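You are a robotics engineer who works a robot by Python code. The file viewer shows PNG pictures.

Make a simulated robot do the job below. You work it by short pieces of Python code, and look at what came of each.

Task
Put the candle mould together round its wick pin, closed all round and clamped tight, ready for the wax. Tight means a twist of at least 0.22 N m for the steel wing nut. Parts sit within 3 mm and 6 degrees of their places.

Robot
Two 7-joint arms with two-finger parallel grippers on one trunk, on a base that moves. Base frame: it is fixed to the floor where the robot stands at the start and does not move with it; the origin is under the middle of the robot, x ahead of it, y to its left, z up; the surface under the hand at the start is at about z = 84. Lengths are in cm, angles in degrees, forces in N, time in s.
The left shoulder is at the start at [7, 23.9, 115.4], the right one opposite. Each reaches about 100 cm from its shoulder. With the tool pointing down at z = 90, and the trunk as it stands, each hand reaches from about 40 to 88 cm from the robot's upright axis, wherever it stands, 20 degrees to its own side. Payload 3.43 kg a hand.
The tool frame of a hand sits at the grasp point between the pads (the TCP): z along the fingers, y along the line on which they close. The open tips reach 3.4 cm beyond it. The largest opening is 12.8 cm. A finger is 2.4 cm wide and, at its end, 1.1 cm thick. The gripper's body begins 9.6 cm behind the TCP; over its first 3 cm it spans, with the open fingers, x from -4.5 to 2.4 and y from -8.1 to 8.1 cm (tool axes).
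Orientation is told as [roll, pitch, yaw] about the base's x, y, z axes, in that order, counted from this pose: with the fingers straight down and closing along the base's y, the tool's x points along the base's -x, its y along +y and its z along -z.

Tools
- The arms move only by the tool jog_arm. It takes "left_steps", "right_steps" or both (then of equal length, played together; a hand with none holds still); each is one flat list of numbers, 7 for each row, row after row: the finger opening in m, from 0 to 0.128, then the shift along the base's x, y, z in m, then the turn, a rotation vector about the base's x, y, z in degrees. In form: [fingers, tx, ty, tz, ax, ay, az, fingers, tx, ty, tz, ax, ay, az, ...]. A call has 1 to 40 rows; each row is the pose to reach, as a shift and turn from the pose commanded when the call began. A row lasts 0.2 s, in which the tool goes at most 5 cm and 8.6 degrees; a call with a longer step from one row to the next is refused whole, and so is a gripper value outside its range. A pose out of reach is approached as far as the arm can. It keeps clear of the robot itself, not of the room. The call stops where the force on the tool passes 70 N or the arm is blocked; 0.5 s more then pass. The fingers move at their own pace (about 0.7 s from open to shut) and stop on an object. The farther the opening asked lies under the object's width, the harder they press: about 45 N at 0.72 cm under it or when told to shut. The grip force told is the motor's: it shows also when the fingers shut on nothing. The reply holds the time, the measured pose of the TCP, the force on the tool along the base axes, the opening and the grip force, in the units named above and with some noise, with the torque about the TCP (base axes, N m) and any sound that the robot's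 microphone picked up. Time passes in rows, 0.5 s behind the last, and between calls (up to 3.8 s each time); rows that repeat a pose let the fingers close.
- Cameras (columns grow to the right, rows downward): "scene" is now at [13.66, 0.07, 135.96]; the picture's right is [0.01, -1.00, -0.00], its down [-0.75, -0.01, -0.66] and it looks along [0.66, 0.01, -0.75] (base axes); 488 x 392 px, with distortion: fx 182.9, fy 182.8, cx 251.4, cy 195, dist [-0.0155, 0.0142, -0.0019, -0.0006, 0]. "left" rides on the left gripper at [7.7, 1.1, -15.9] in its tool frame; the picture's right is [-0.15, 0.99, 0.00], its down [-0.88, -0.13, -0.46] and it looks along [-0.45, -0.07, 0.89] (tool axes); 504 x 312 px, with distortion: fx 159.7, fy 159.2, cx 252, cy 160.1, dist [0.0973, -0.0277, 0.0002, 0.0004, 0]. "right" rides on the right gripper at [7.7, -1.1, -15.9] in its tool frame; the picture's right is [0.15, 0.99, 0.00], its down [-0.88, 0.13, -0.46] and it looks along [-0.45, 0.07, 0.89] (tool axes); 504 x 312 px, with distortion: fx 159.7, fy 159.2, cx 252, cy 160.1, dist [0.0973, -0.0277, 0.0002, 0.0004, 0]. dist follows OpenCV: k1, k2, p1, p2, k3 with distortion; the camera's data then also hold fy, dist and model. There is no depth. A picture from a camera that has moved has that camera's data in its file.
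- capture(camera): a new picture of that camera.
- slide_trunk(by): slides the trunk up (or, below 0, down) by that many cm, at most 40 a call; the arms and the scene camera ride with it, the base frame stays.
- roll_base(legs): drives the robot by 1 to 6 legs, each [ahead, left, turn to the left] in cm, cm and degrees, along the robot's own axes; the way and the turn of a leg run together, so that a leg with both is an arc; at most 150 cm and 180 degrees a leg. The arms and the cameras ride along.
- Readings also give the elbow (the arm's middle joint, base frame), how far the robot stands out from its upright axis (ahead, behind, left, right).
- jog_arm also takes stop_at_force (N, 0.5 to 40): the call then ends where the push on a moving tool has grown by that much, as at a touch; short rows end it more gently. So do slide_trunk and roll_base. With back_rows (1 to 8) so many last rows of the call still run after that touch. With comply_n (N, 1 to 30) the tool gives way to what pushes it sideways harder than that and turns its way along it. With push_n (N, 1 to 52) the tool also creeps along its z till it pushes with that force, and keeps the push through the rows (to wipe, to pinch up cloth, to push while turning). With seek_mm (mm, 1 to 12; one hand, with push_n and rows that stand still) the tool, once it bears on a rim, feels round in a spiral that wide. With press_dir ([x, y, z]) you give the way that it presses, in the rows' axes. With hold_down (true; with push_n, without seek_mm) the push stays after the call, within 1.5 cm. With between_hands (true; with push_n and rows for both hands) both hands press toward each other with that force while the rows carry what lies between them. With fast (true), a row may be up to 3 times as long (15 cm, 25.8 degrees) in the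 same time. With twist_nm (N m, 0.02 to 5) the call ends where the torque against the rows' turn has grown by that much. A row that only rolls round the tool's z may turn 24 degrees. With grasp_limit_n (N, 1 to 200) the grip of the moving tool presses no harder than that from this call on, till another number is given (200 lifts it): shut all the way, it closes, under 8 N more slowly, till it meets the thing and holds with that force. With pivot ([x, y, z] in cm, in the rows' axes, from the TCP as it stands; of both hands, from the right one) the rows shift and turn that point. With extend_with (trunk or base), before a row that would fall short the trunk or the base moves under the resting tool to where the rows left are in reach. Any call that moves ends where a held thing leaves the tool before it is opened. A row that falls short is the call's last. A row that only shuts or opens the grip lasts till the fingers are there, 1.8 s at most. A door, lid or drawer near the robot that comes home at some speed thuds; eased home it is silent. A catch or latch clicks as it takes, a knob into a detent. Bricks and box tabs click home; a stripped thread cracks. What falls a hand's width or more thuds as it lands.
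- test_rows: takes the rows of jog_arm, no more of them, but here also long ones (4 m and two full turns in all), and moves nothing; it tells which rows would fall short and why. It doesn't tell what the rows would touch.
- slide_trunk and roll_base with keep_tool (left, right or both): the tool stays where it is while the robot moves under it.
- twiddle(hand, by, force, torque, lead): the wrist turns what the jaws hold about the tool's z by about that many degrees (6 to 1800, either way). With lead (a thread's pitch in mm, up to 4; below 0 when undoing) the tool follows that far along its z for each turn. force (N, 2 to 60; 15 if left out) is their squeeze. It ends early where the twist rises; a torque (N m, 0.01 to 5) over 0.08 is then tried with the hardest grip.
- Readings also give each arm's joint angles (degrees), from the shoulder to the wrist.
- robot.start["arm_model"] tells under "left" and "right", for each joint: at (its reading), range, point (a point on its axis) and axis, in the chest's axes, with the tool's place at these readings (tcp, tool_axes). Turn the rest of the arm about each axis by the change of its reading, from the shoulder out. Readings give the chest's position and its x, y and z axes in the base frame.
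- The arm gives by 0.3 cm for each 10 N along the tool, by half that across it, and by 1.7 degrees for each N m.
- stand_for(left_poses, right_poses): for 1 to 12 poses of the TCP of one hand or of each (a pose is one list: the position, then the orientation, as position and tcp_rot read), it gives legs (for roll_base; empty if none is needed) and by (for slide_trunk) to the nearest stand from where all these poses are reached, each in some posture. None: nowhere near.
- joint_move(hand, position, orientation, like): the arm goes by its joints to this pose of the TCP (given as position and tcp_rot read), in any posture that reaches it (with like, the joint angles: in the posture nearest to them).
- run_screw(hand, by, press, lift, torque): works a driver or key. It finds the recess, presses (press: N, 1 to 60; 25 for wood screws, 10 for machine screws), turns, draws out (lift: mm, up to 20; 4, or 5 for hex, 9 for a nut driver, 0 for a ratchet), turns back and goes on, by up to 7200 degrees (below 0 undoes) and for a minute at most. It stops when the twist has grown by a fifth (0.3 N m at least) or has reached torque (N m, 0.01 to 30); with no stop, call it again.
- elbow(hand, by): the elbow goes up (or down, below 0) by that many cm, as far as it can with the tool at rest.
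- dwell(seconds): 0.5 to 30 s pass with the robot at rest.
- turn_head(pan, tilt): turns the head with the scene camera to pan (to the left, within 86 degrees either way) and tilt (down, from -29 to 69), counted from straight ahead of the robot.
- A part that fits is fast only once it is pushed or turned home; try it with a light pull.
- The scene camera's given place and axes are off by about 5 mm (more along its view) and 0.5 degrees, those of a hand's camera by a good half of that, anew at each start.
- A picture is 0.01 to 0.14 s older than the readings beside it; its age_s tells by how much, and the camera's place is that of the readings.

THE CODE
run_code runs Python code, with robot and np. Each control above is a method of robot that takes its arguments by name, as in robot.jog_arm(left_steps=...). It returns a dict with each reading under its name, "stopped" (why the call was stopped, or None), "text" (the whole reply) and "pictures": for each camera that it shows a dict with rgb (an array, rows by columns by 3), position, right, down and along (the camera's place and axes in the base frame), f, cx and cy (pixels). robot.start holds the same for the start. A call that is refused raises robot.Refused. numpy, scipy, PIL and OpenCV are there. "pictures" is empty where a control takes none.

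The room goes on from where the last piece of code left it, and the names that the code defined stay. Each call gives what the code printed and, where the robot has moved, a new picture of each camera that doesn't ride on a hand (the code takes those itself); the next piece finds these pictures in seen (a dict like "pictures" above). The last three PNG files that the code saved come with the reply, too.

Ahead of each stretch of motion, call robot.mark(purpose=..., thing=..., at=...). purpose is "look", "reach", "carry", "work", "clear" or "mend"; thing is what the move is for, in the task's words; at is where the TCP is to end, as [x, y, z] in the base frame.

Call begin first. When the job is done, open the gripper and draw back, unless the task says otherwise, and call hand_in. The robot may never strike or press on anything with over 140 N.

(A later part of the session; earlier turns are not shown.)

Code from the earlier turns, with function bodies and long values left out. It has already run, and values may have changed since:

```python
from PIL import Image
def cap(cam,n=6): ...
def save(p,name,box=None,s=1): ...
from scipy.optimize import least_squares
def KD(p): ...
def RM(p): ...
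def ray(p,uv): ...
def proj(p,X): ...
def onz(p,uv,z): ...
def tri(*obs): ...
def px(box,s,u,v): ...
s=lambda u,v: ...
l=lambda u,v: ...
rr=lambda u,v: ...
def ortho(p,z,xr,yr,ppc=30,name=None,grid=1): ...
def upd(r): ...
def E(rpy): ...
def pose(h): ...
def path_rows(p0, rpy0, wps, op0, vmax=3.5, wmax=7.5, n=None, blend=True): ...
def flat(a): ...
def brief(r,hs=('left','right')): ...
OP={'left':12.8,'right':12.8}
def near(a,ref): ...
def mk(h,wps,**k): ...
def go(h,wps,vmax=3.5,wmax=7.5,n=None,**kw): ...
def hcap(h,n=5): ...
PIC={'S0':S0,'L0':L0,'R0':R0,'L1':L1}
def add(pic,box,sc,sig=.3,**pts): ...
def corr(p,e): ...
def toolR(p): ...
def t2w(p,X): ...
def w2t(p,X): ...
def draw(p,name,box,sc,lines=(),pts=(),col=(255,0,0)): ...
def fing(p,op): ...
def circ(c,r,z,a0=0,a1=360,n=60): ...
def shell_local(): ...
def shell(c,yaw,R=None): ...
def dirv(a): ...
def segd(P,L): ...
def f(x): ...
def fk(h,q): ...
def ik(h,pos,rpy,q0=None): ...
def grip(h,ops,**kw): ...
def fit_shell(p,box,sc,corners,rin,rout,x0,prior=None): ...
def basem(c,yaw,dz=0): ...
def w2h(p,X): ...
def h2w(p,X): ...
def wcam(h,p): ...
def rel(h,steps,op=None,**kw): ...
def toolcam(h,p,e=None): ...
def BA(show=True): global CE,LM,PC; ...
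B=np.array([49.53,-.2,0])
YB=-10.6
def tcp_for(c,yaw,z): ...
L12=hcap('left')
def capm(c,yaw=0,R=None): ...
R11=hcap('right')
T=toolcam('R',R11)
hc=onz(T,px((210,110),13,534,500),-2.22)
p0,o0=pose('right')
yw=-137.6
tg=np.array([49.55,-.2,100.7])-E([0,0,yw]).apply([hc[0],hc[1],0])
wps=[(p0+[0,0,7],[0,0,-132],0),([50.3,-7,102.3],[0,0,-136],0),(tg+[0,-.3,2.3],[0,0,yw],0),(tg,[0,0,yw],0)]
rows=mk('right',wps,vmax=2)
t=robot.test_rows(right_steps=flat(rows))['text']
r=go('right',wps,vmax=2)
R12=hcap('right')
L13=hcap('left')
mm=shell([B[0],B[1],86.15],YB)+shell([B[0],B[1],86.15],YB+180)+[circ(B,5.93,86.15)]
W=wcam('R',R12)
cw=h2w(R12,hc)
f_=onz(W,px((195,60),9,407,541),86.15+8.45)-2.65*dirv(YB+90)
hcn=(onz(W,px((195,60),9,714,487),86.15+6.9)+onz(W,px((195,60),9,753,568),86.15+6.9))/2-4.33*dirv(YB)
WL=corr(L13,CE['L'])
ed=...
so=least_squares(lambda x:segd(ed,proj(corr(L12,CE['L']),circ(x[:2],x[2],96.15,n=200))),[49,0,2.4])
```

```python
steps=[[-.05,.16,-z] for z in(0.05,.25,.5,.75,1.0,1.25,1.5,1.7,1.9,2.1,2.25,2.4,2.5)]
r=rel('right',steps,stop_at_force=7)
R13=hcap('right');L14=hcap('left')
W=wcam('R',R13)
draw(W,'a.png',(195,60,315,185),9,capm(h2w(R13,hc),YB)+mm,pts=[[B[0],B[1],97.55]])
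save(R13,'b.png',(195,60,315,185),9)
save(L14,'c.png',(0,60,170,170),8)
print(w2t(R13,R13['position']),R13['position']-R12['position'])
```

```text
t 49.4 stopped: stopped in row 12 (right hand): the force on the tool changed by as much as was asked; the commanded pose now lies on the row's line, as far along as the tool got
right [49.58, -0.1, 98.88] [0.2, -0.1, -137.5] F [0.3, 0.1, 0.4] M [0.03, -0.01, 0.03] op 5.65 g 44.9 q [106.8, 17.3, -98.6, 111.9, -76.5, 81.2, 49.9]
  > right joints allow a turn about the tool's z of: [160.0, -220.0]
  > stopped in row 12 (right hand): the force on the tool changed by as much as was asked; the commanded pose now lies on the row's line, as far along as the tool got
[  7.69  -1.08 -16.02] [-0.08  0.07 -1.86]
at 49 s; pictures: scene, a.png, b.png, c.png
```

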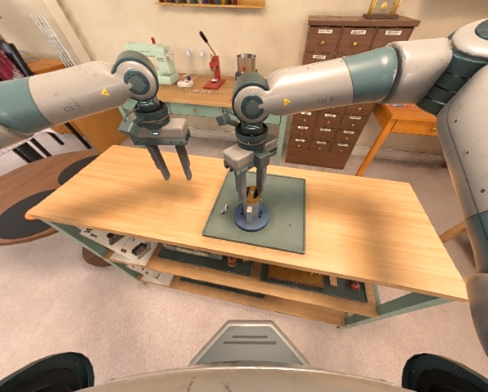

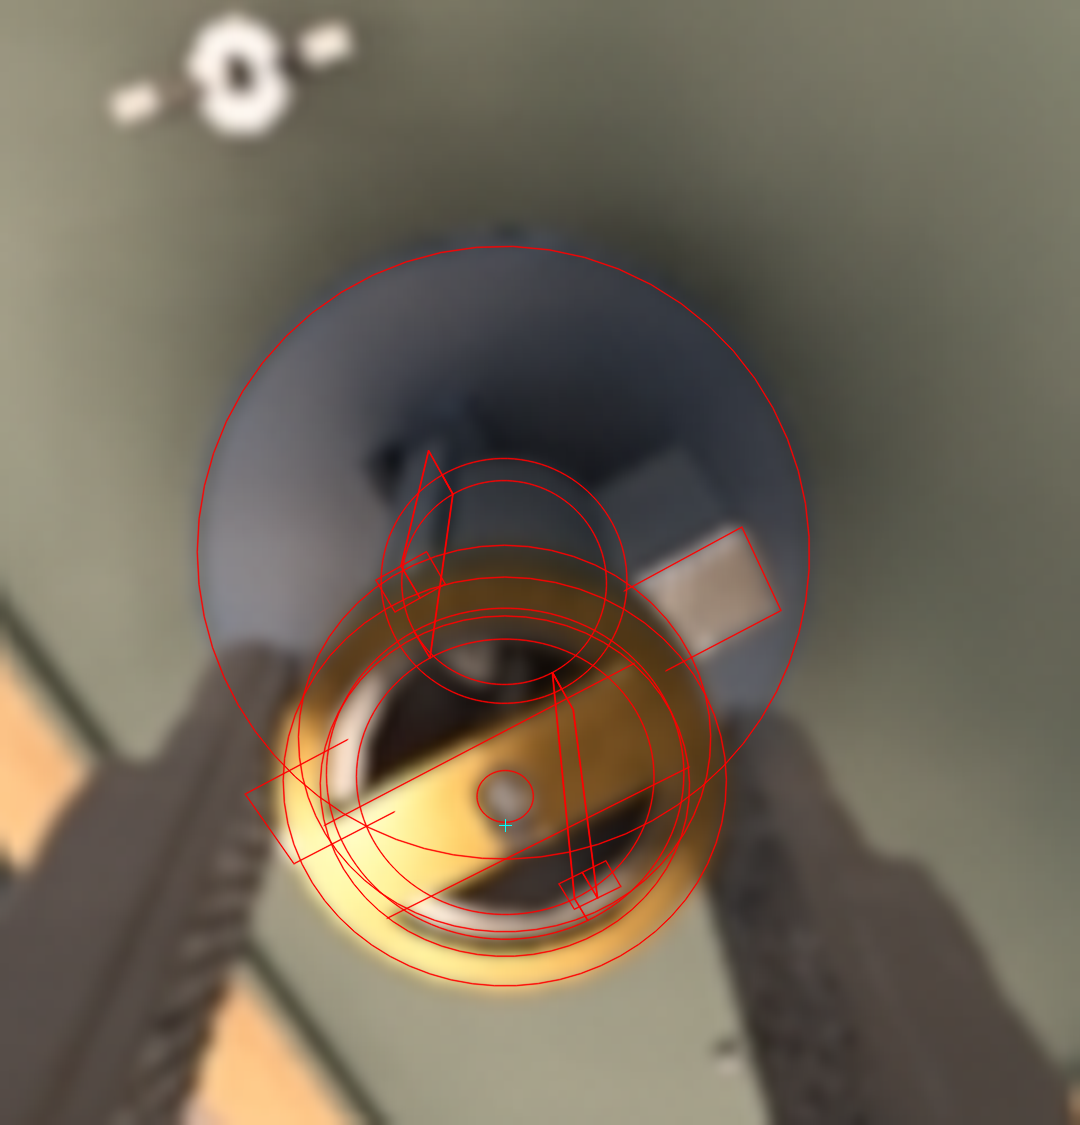

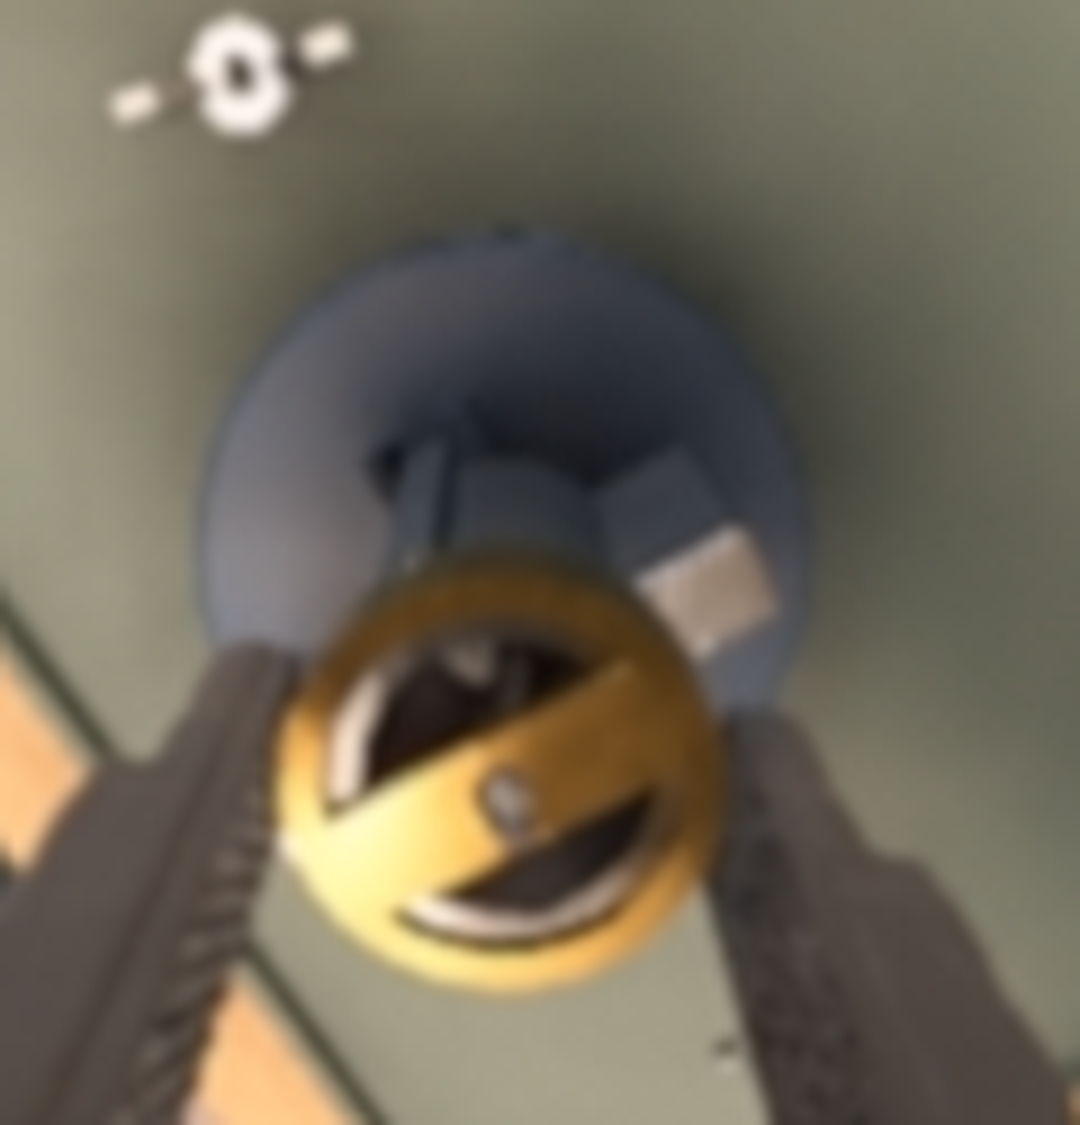

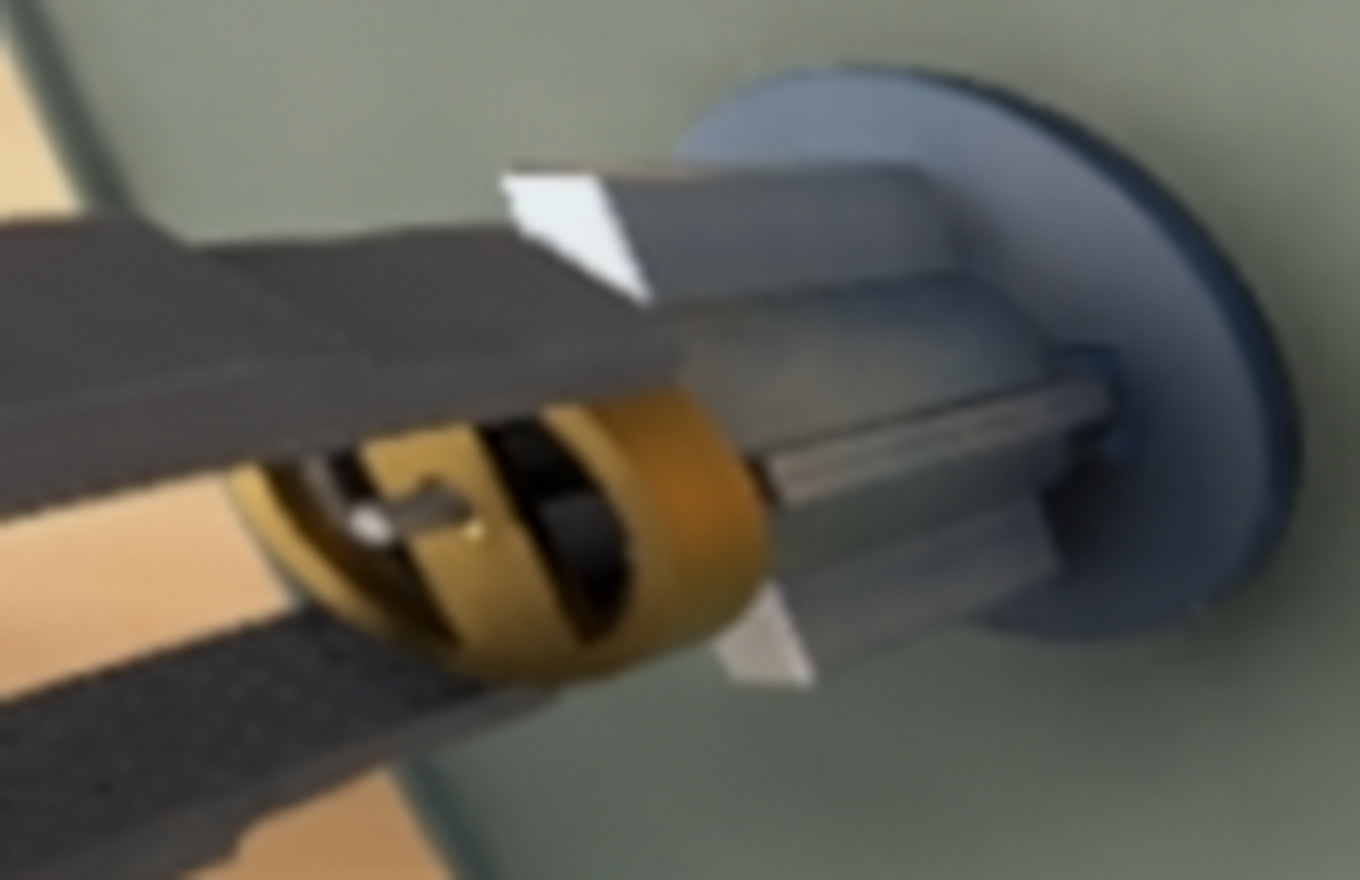

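```python
robot.mark(purpose='clear',thing='cap of the mould',at=[45,-23,102])
r=rel('right',[[0,0,0],[0,0,0.1],[0,0,1],[0,0,2.8],[0,0,4]],op=7.6)
R14=hcap('right');save(R14,'b.png',(195,60,315,185),8)
gn=np.array([51.4,8.98,88.5])
rr_=mk('right',[([47.5,-12,103.5],[0,0,-155],7.6),([45,-23,102],[0,0,-180],7.6)],n=10)
ll_=mk('left',[([52.5,13,97],[0,0,50],5.6),(gn+[0,0,5],[0,0,66],5.6),(gn+[0,0,2.3],[0,0,66],5.6)],n=15)
ll_=np.vstack([np.tile([.056,0,0,0,0,0,0],(2,1)),ll_]);rr_=np.vstack([rr_,np.tile(rr_[-1],(7,1))])
t=robot.test_rows(left_steps=flat(ll_),right_steps=flat(rr_))['text'];print(t);assert t.startswith('every')
robot.mark(purpose='reach',thing='steel wing nut',at=list(gn))
r=upd(robot.jog_arm(left_steps=flat(ll_),right_steps=flat(rr_)));OP.update(left=5.6,right=7.6);brief(r)
L15=hcap('left');R15=hcap('right')
draw(wcam('L',L15),'a.png',(205,100,305,180),12,fing(L15,5.6),pts=[LM['nut'],LM['w1'],LM['w2']])
save(R15,'c.png',None,3)
print(w2t(L15,L15['position']))
```

```text
t 51.1 stopped: None
right [49.55, -0.1, 102.99] [0.2, -0.1, -137.5] F [-0.5, 0.0, -0.2] M [0.01, -0.03, -0.03] op 7.54 g 0.0 q [109.8, 17.5, -95.8, 110.5, -72.5, 84.0, 48.6]
  > right joints allow a turn about the tool's z of: [160.0, -220.0]
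every row is in reach
t 55.7 stopped: None
left [51.46, 8.99, 90.94] [0.3, 0.2, 65.7] F [-0.3, -0.2, 0.0] M [0.01, -0.01, 0.06] op 5.54 g 0.0 q [88.0, 29.9, -88.5, 116.4, -91.3, 91.1, -27.8]
right [45.21, -23.14, 101.86] [-0.1, 0.1, 180.0] F [-0.4, 0.7, -0.4] M [-0.03, 0.01, 0.02] op 7.54 g 0.1 q [115.2, 50.7, -102.6, 130.3, -73.7, 85.3, 77.2]
  > left joints allow a turn about the tool's z of: [140.0, -200.0]
  > right joints allow a turn about the tool's z of: [110.0, -250.0]
[  7.67   1.22 -15.81]
at 56 s; pictures: scene, b.png, a.png, c.png
```

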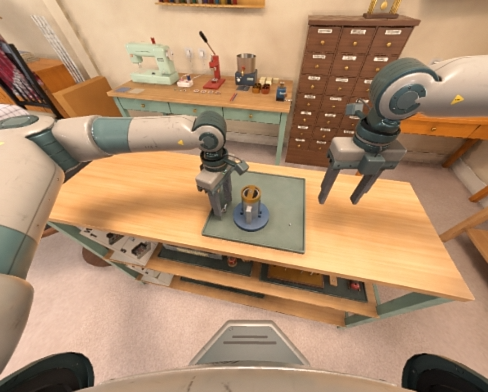

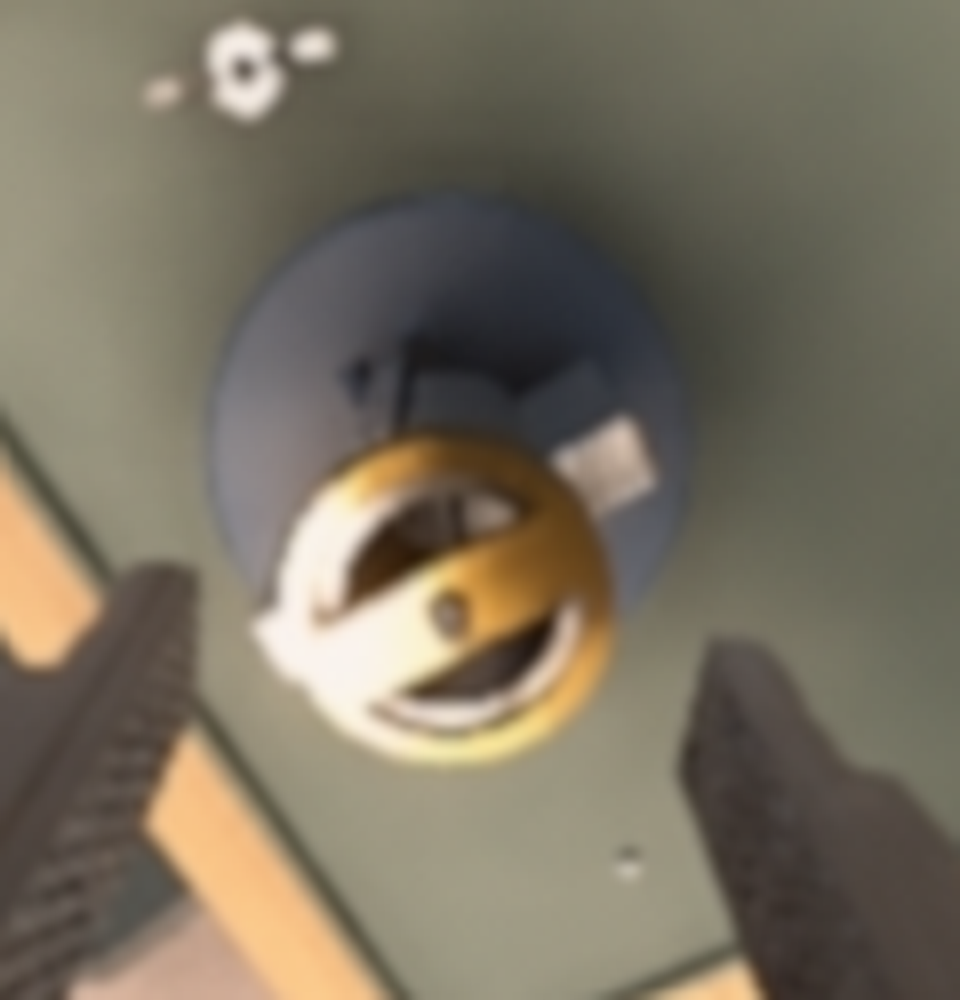

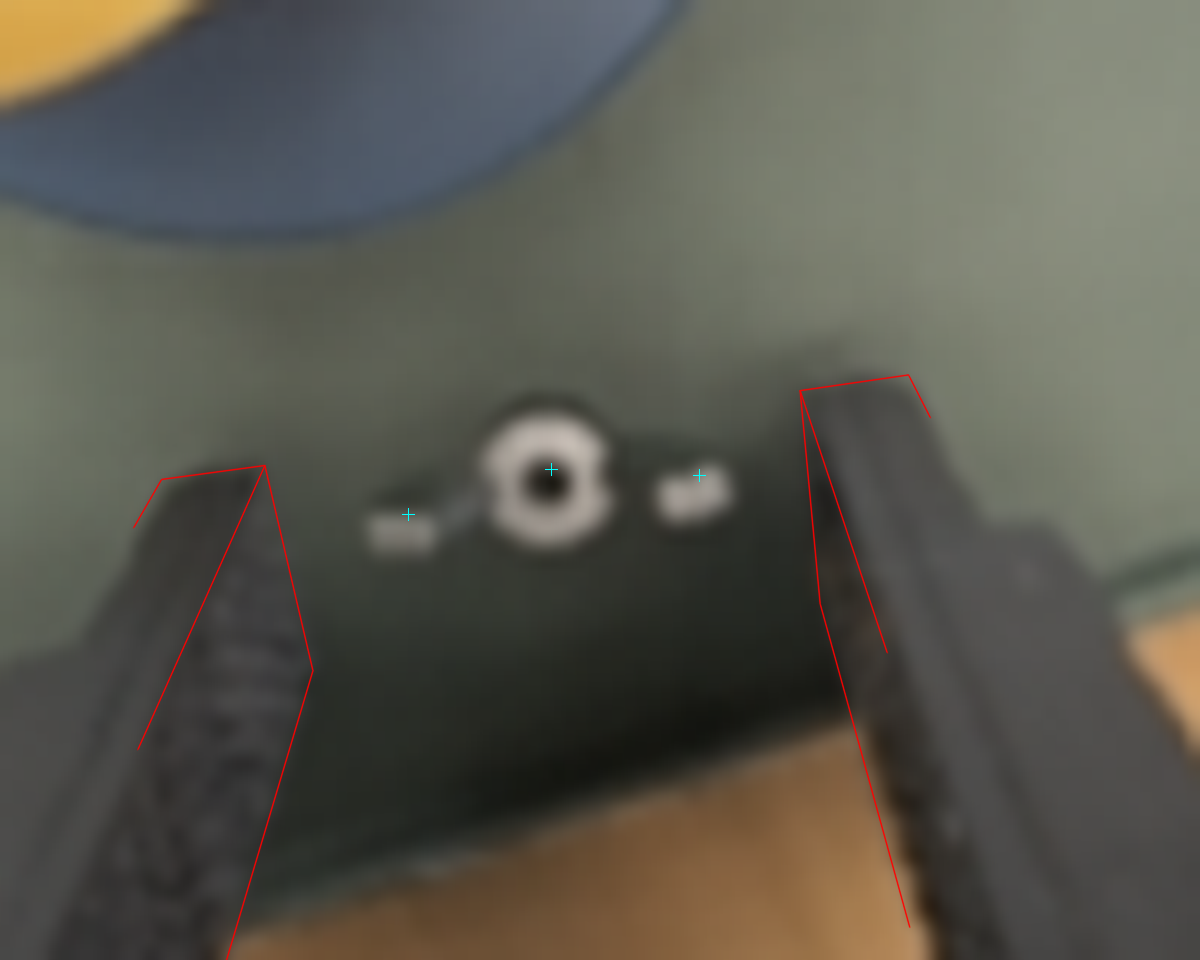

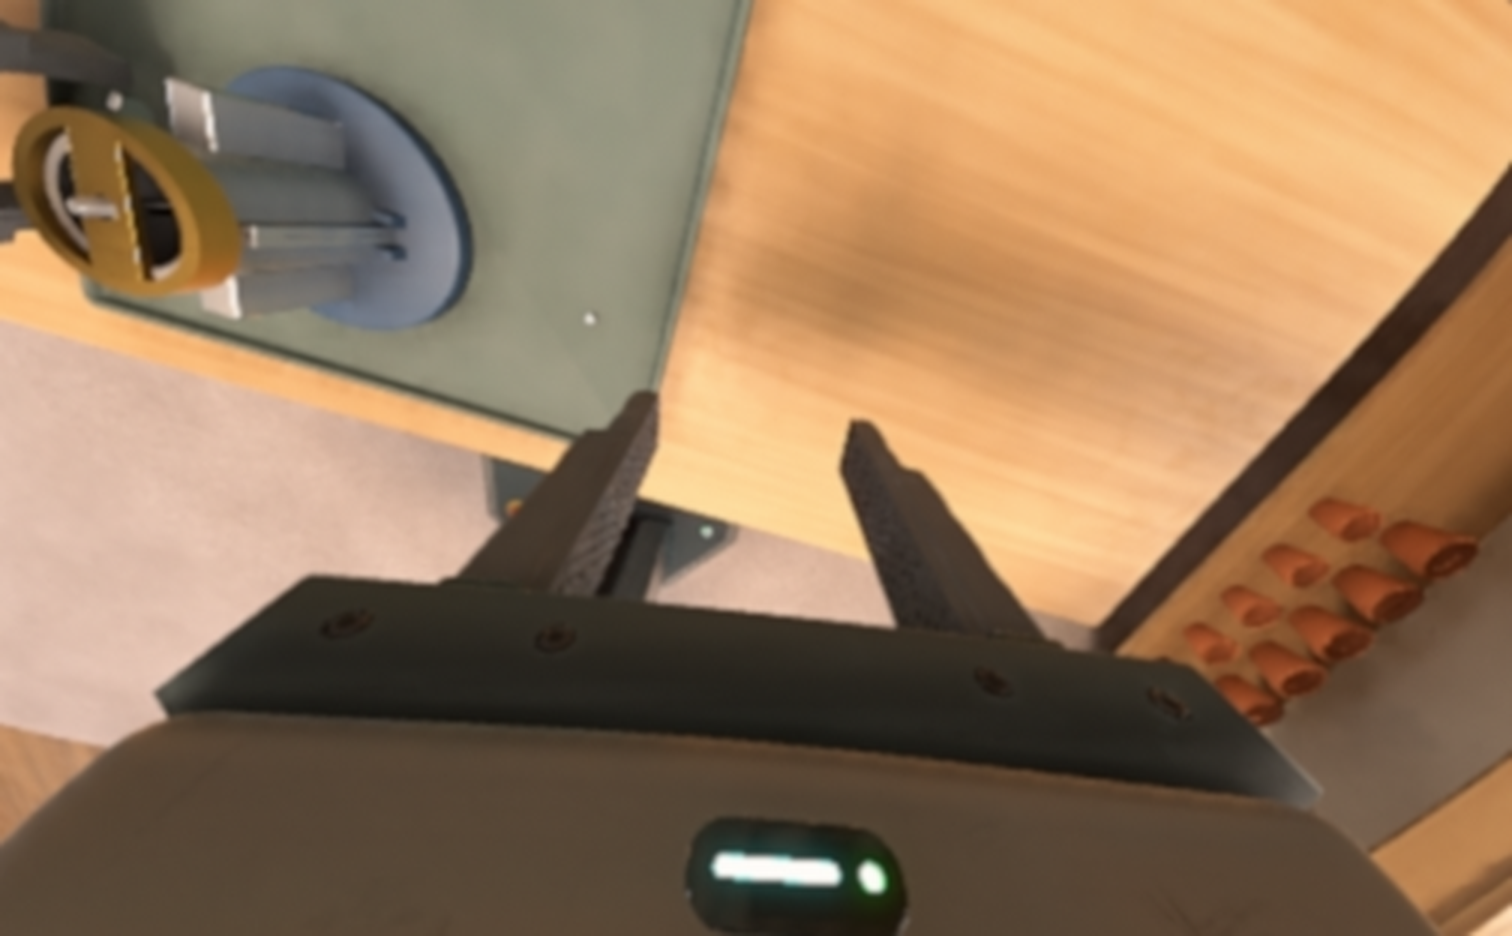

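```python
PIC['L15']=L15;add('L15',(205,100),12,.3,nut=(548,480),w2=(402,535),w1=(694,494))
PIC['R12']=R12;add('R12',(195,60),9,.3,nut=(245,71),w2=(326,41),w1=(146,96),peg=(711,1020))
BA(False);print(CE,LM['nut'],LM['w1'],LM['w2'],LM['top'])
W=wcam('L',L15)
n_=onz(W,px((205,100),12,548,480),LM['nut'][2]);zw=(LM['w1'][2]+LM['w2'][2])/2
a=onz(W,px((205,100),12,402,535),zw);b=onz(W,px((205,100),12,694,494),zw)
yw=np.degrees(np.arctan2(*(b-a)[[1,0]]))-90
print(n_,(a+b)/2,yw)
d=(n_+(a+b)/2)/2-L15['tcp'];print(d)
assert np.linalg.norm(d[:2])<.4 and abs(yw-65.7)<3
rv=[-.3,-.2,yw-65.7]
rows=[np.r_[o/100,d[0]/100,d[1]/100,-z/100,rv] for o,z in[(5.6,.5),(5.6,1.3),(5.2,2.0),(5.2,2.4),(4.8,2.45)]]
r=upd(robot.jog_arm(left_steps=flat(rows),stop_at_force=6));OP['left']=4.8;brief(r,['left'])
L16=hcap('left');save(L16,'b.png',(205,100,305,180),12)
if not r['stopped']:
    r=grip('left',[4.2,0])
L17=hcap('left');T=toolcam('L',L17)
draw(T,'a.png',(205,100,305,180),12,pts=[[0,0,LM['nut'][2]-L17['tcp'][2]],[0,1.65,zw-L17['tcp'][2]],[0,-1.65,zw-L17['tcp'][2]]])
```

```text
{'S': array([ 0.44,  0.13,  0.42, -0.02,  0.41,  0.19]), 'L': array([ 0.41,  0.23,  0.15, -0.01, -0.33, -0.19]), 'R': array([ 0.07,  0.07,  0.8 , -0.39,  0.19,  0.48])} [51.41  9.02 85.55] [49.9   9.69 86.63] [52.89  8.35 86.6 ] [49.53 -0.2  97.59]
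[51.49  9.04 85.55] [51.5   9.07 86.62] 65.82214687046672
[ 0.03  0.07 -4.86]
t 57.7 stopped: None
left [51.45, 9.11, 88.35] [0.1, 0.0, 66.2] F [-0.1, -0.2, -0.1] M [-0.02, 0.0, 0.0] op 4.83 g 0.0 q [85.8, 29.9, -89.9, 116.2, -94.3, 89.8, -27.5]
  > left joints allow a turn about the tool's z of: [140.0, -200.0]
t 58.7 stopped: None
left [51.43, 9.13, 88.36] [-0.3, 0.3, 66.2] F [-0.3, 0.3, 0.3] M [0.02, 0.0, -0.02] op 3.88 g 44.9 q [85.6, 30.2, -89.7, 116.5, -94.6, 89.5, -27.5]
  > left joints allow a turn about the tool's z of: [140.0, -200.0]
at 59 s; pictures: scene, b.png, a.png
```

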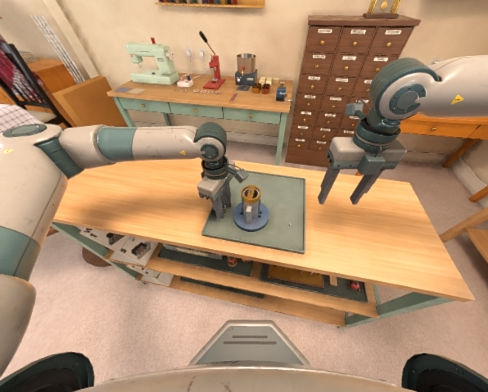

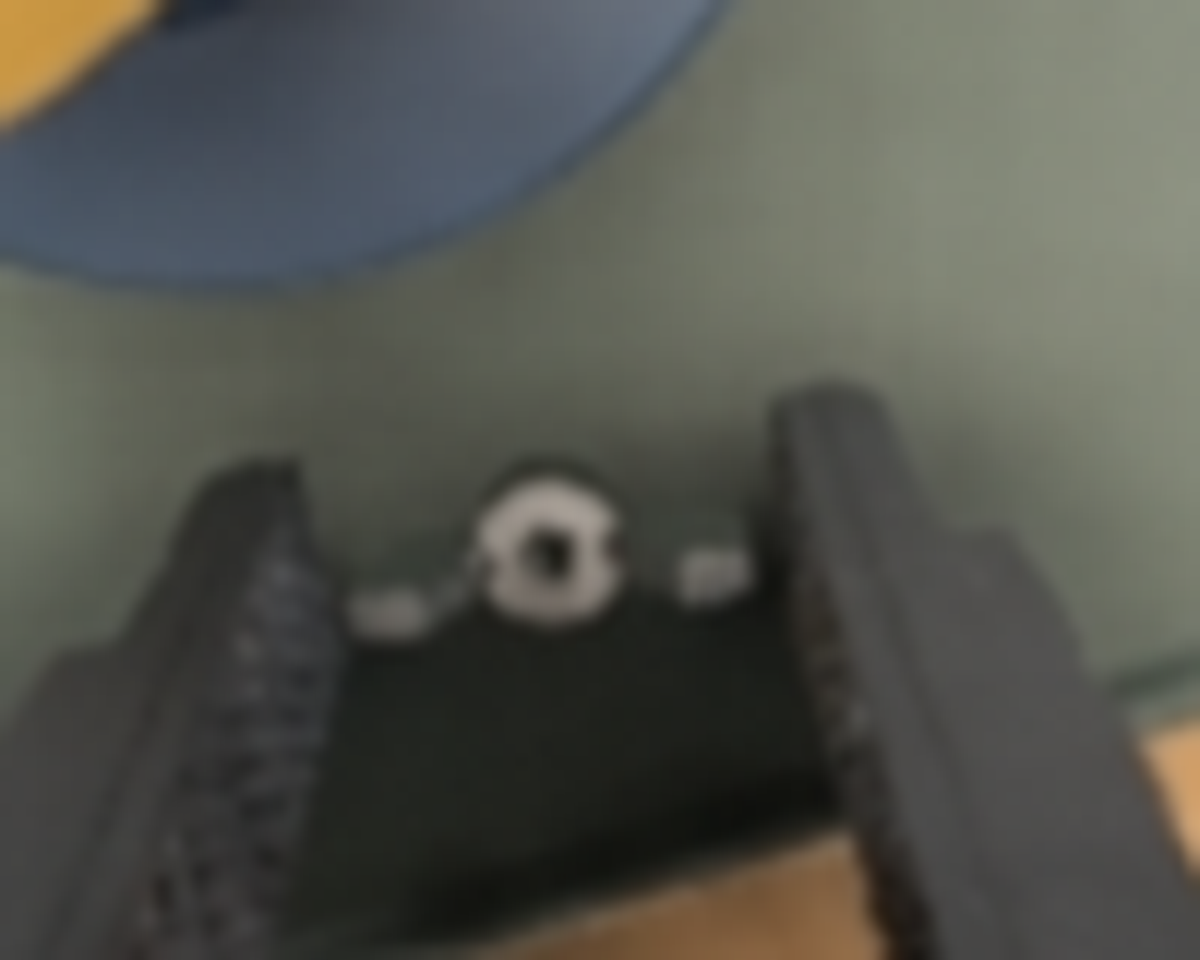

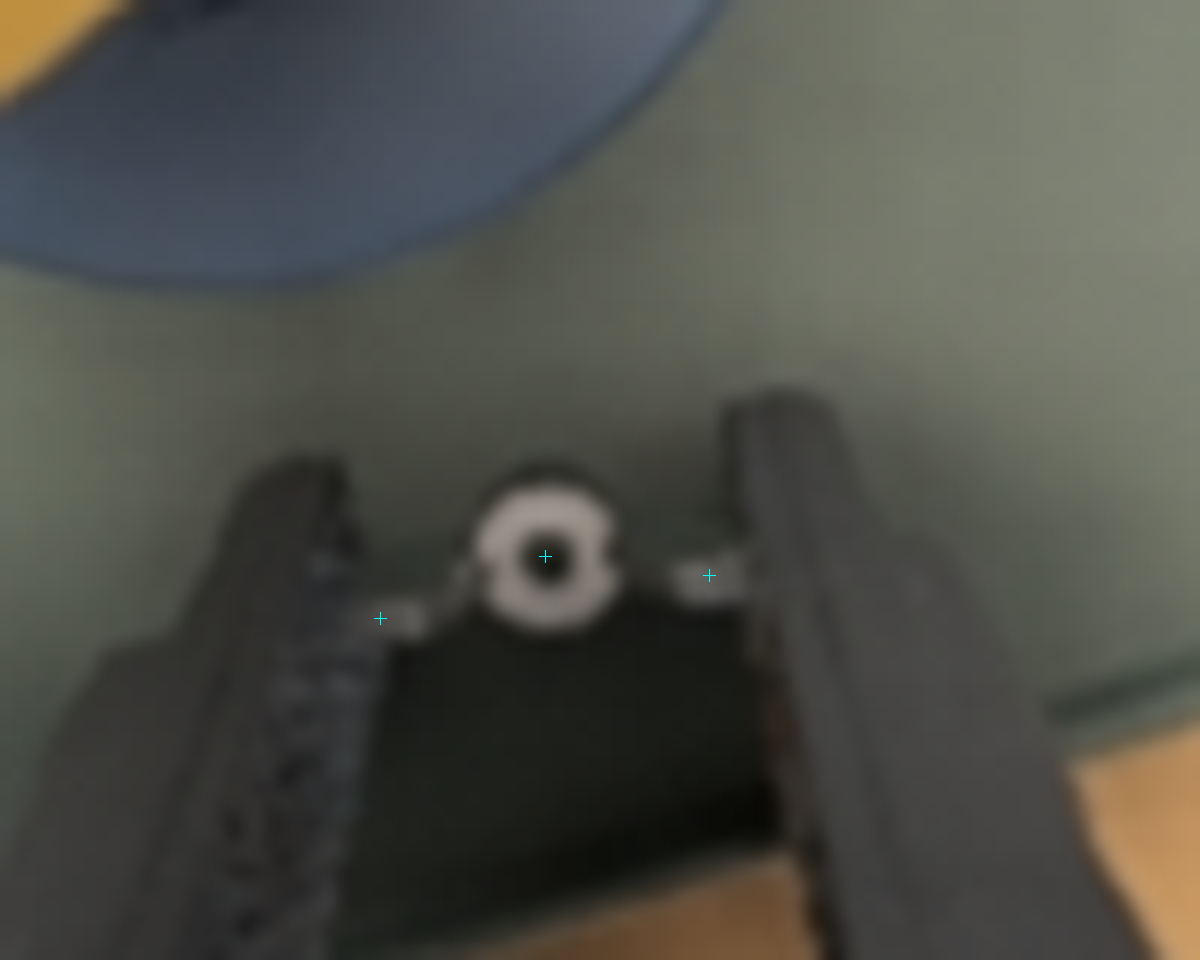

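```python
p0,o0=pose('left')
tg=np.array([49.52,-.17,102.0])
wps=[(p0+[0,0,2.2],[0,0,66.2],0),(p0+[0,0,9],[0,0,115],0),([50.5,5,103.5],[0,0,175],0),(tg+[0,0,1.3],[0,0,215],0),(tg,[0,0,225],0)]
rows=mk('left',wps,vmax=1.5,wmax=8)
t=robot.test_rows(left_steps=flat(rows))['text'];print(len(rows),t);assert t.startswith('every')
robot.mark(purpose='carry',thing='steel wing nut',at=list(tg-[0,0,.8]))
r=go('left',wps,vmax=1.5,wmax=8)
L18=hcap('left');R16=hcap('right');S16=hcap('scene')
W=wcam('L',L18)
draw(W,'a.png',(205,85,305,180),12,capm([B[0],B[1],96.66],YB),pts=[[B[0],B[1],97.58],h2w(L18,[0,0,-2.8])])
save(L18,'b.png',(205,85,305,180),12)
save(R16,'c.png',(0,20,110,120),10)
print(w2t(L18,L18['position']))
```

```text
24 every row is in reach
t 64.7 stopped: None
left [49.43, -0.17, 102.07] [-0.2, -0.2, -135.4] F [0.5, 0.3, -0.1] M [0.01, -0.03, 0.02] op 3.88 g 45.1 q [103.7, 17.5, -90.0, 110.6, -76.2, 89.3, 137.7]
  > left joints allow a turn about the tool's z of: [310.0, -80.0]
[  7.66   1.26 -15.73]
at 65 s; pictures: scene, a.png, b.png, c.png
```

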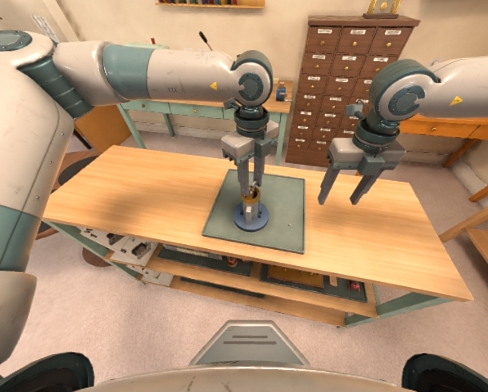

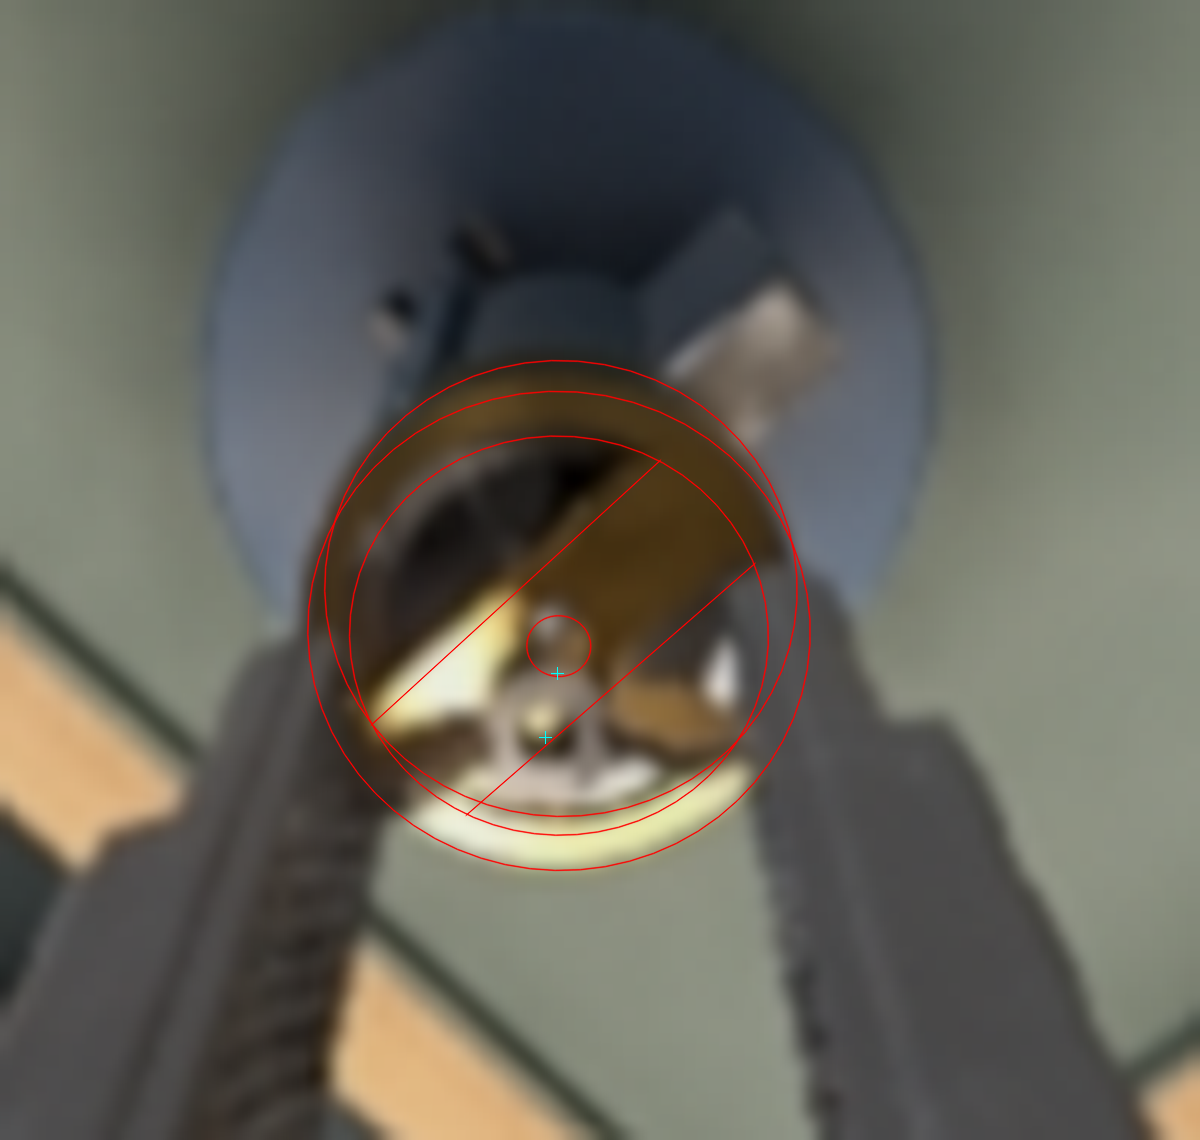

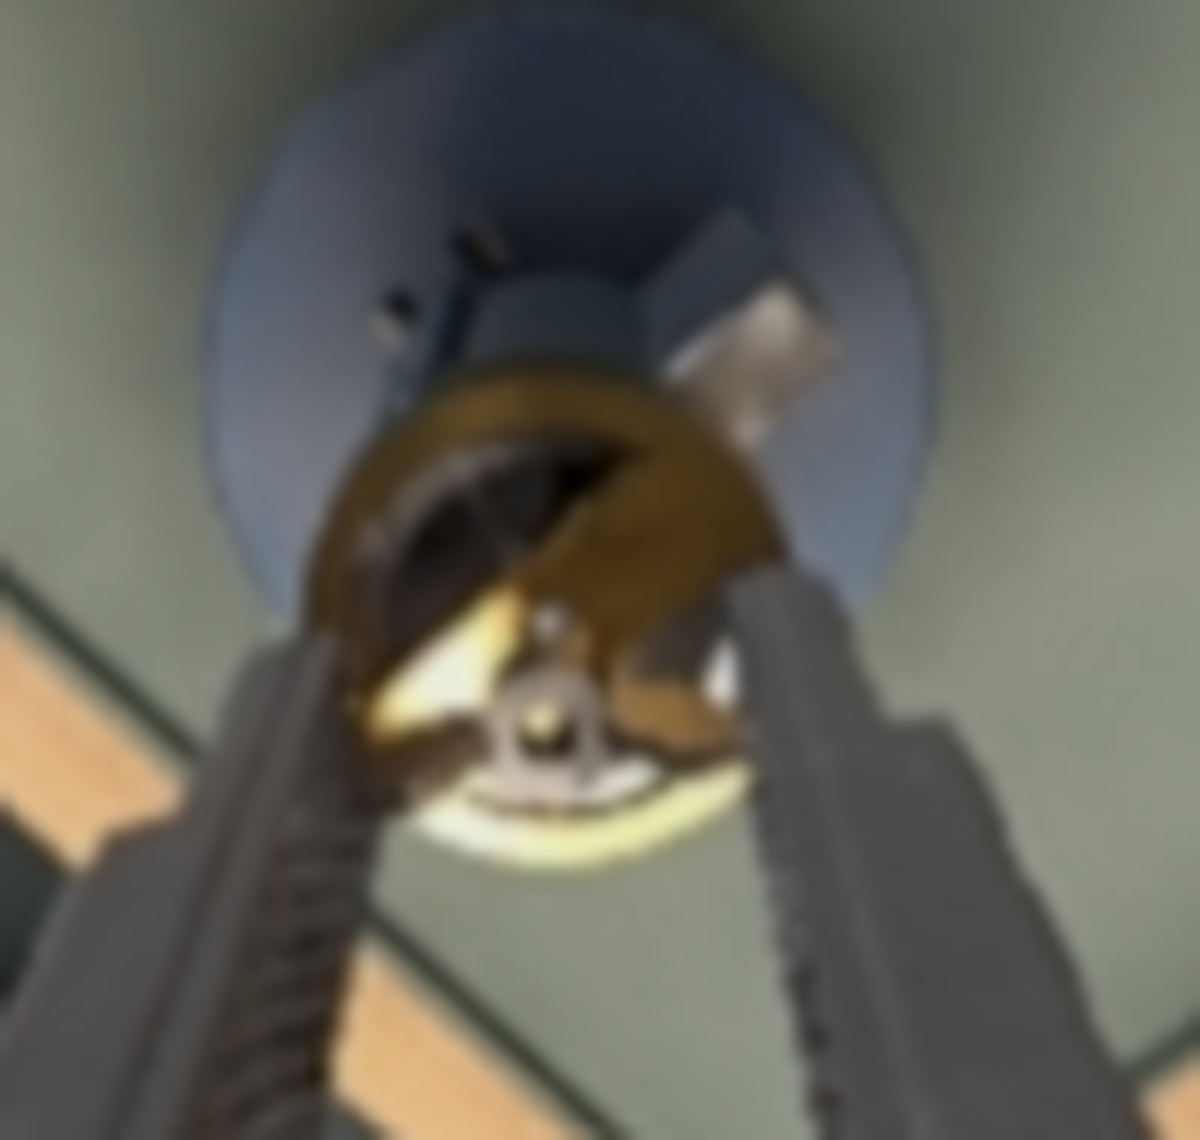

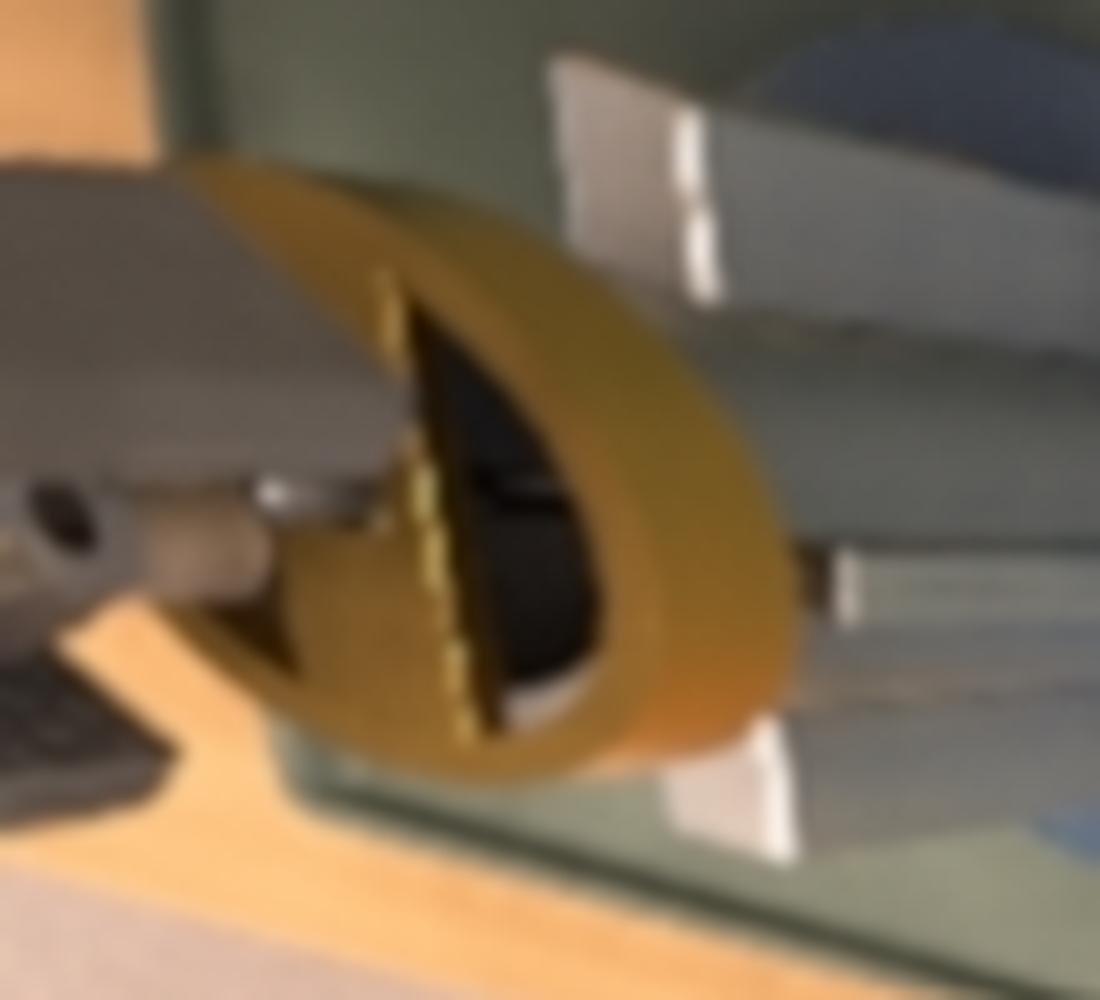

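```python
WR=corr(R16,CE['R'])
print(R15['position'],R16['position'])
nw=h2w(L18,[0,0,-2.8])
draw(corr(R15,CE['R']),'a.png',(0,20,110,120),10,capm([B[0],B[1],96.66],YB),pts=[[B[0],B[1],97.58]])
draw(WR,'b.png',(0,20,110,120),10,capm([B[0],B[1],96.66],YB)+[circ(nw,.75,nw[2]),circ(nw,.3,nw[2]),circ(nw,.75,nw[2]-1)]+fing(L18,3.95),pts=[[B[0],B[1],97.58]])
print('nut by R',onz(WR,px((0,20),10,62,515),nw[2]),'nut by L',onz(W,px((205,85),12,547,730),nw[2]),nw)
ed=np.array([px((205,85),12,*a) for a in[(410,828),(470,857),(550,872),(640,858),(700,828),(745,790),(303,610)]])
so=least_squares(lambda x:segd(ed,proj(W,circ(x[:2],2.92,96.66,n=200))),[49,0]);print('cap by L',so.x,so.fun)
ed=np.array([px((205,85),12,*a) for a in[(198,380),(215,500),(260,600),(230,230),(330,85),(560,5),(720,35),(850,135),(925,280),(940,400),(905,540)]])
so=least_squares(lambda x:segd(ed,proj(W,circ(x[:2],x[2],86.15,n=200))),[49,0,6]);print('disc by L',so.x)
T=toolcam('L',L18)
nl=[circ((0,0),.75,-2.8),circ((0,0),.3,-2.8)]+[np.array([[.2,s_*1.3,-1.75],[.2,s_*2,-1.75],[-.2,s_*2,-1.75],[-.2,s_*1.3,-1.75],[.2,s_*1.3,-1.75]]) for s_ in(1,-1)]
draw(T,'t1.png',(228,130,274,162),20,nl);draw(toolcam('L',L17),'t2.png',(228,130,274,162),20,nl)
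Image.fromarray(np.vstack([np.array(Image.open('t1.png')),np.array(Image.open('t2.png'))])).save('c.png')
import os;os.remove('t1.png');os.remove('t2.png')
```

```text
[ 52.89 -21.98 117.8 ] [ 52.88 -22.02 117.8 ]
nut by R [49.35  0.09 99.27] nut by L [49.49 -0.13 99.27] [49.42 -0.17 99.27]
cap by L [49.5  -0.16] [ 0.04 -0.02  0.04 -0.   -0.05 -0.03 -0.06]
disc by L [49.64 -0.11  6.03]
at 65 s; pictures: a.png, b.png, c.png
```

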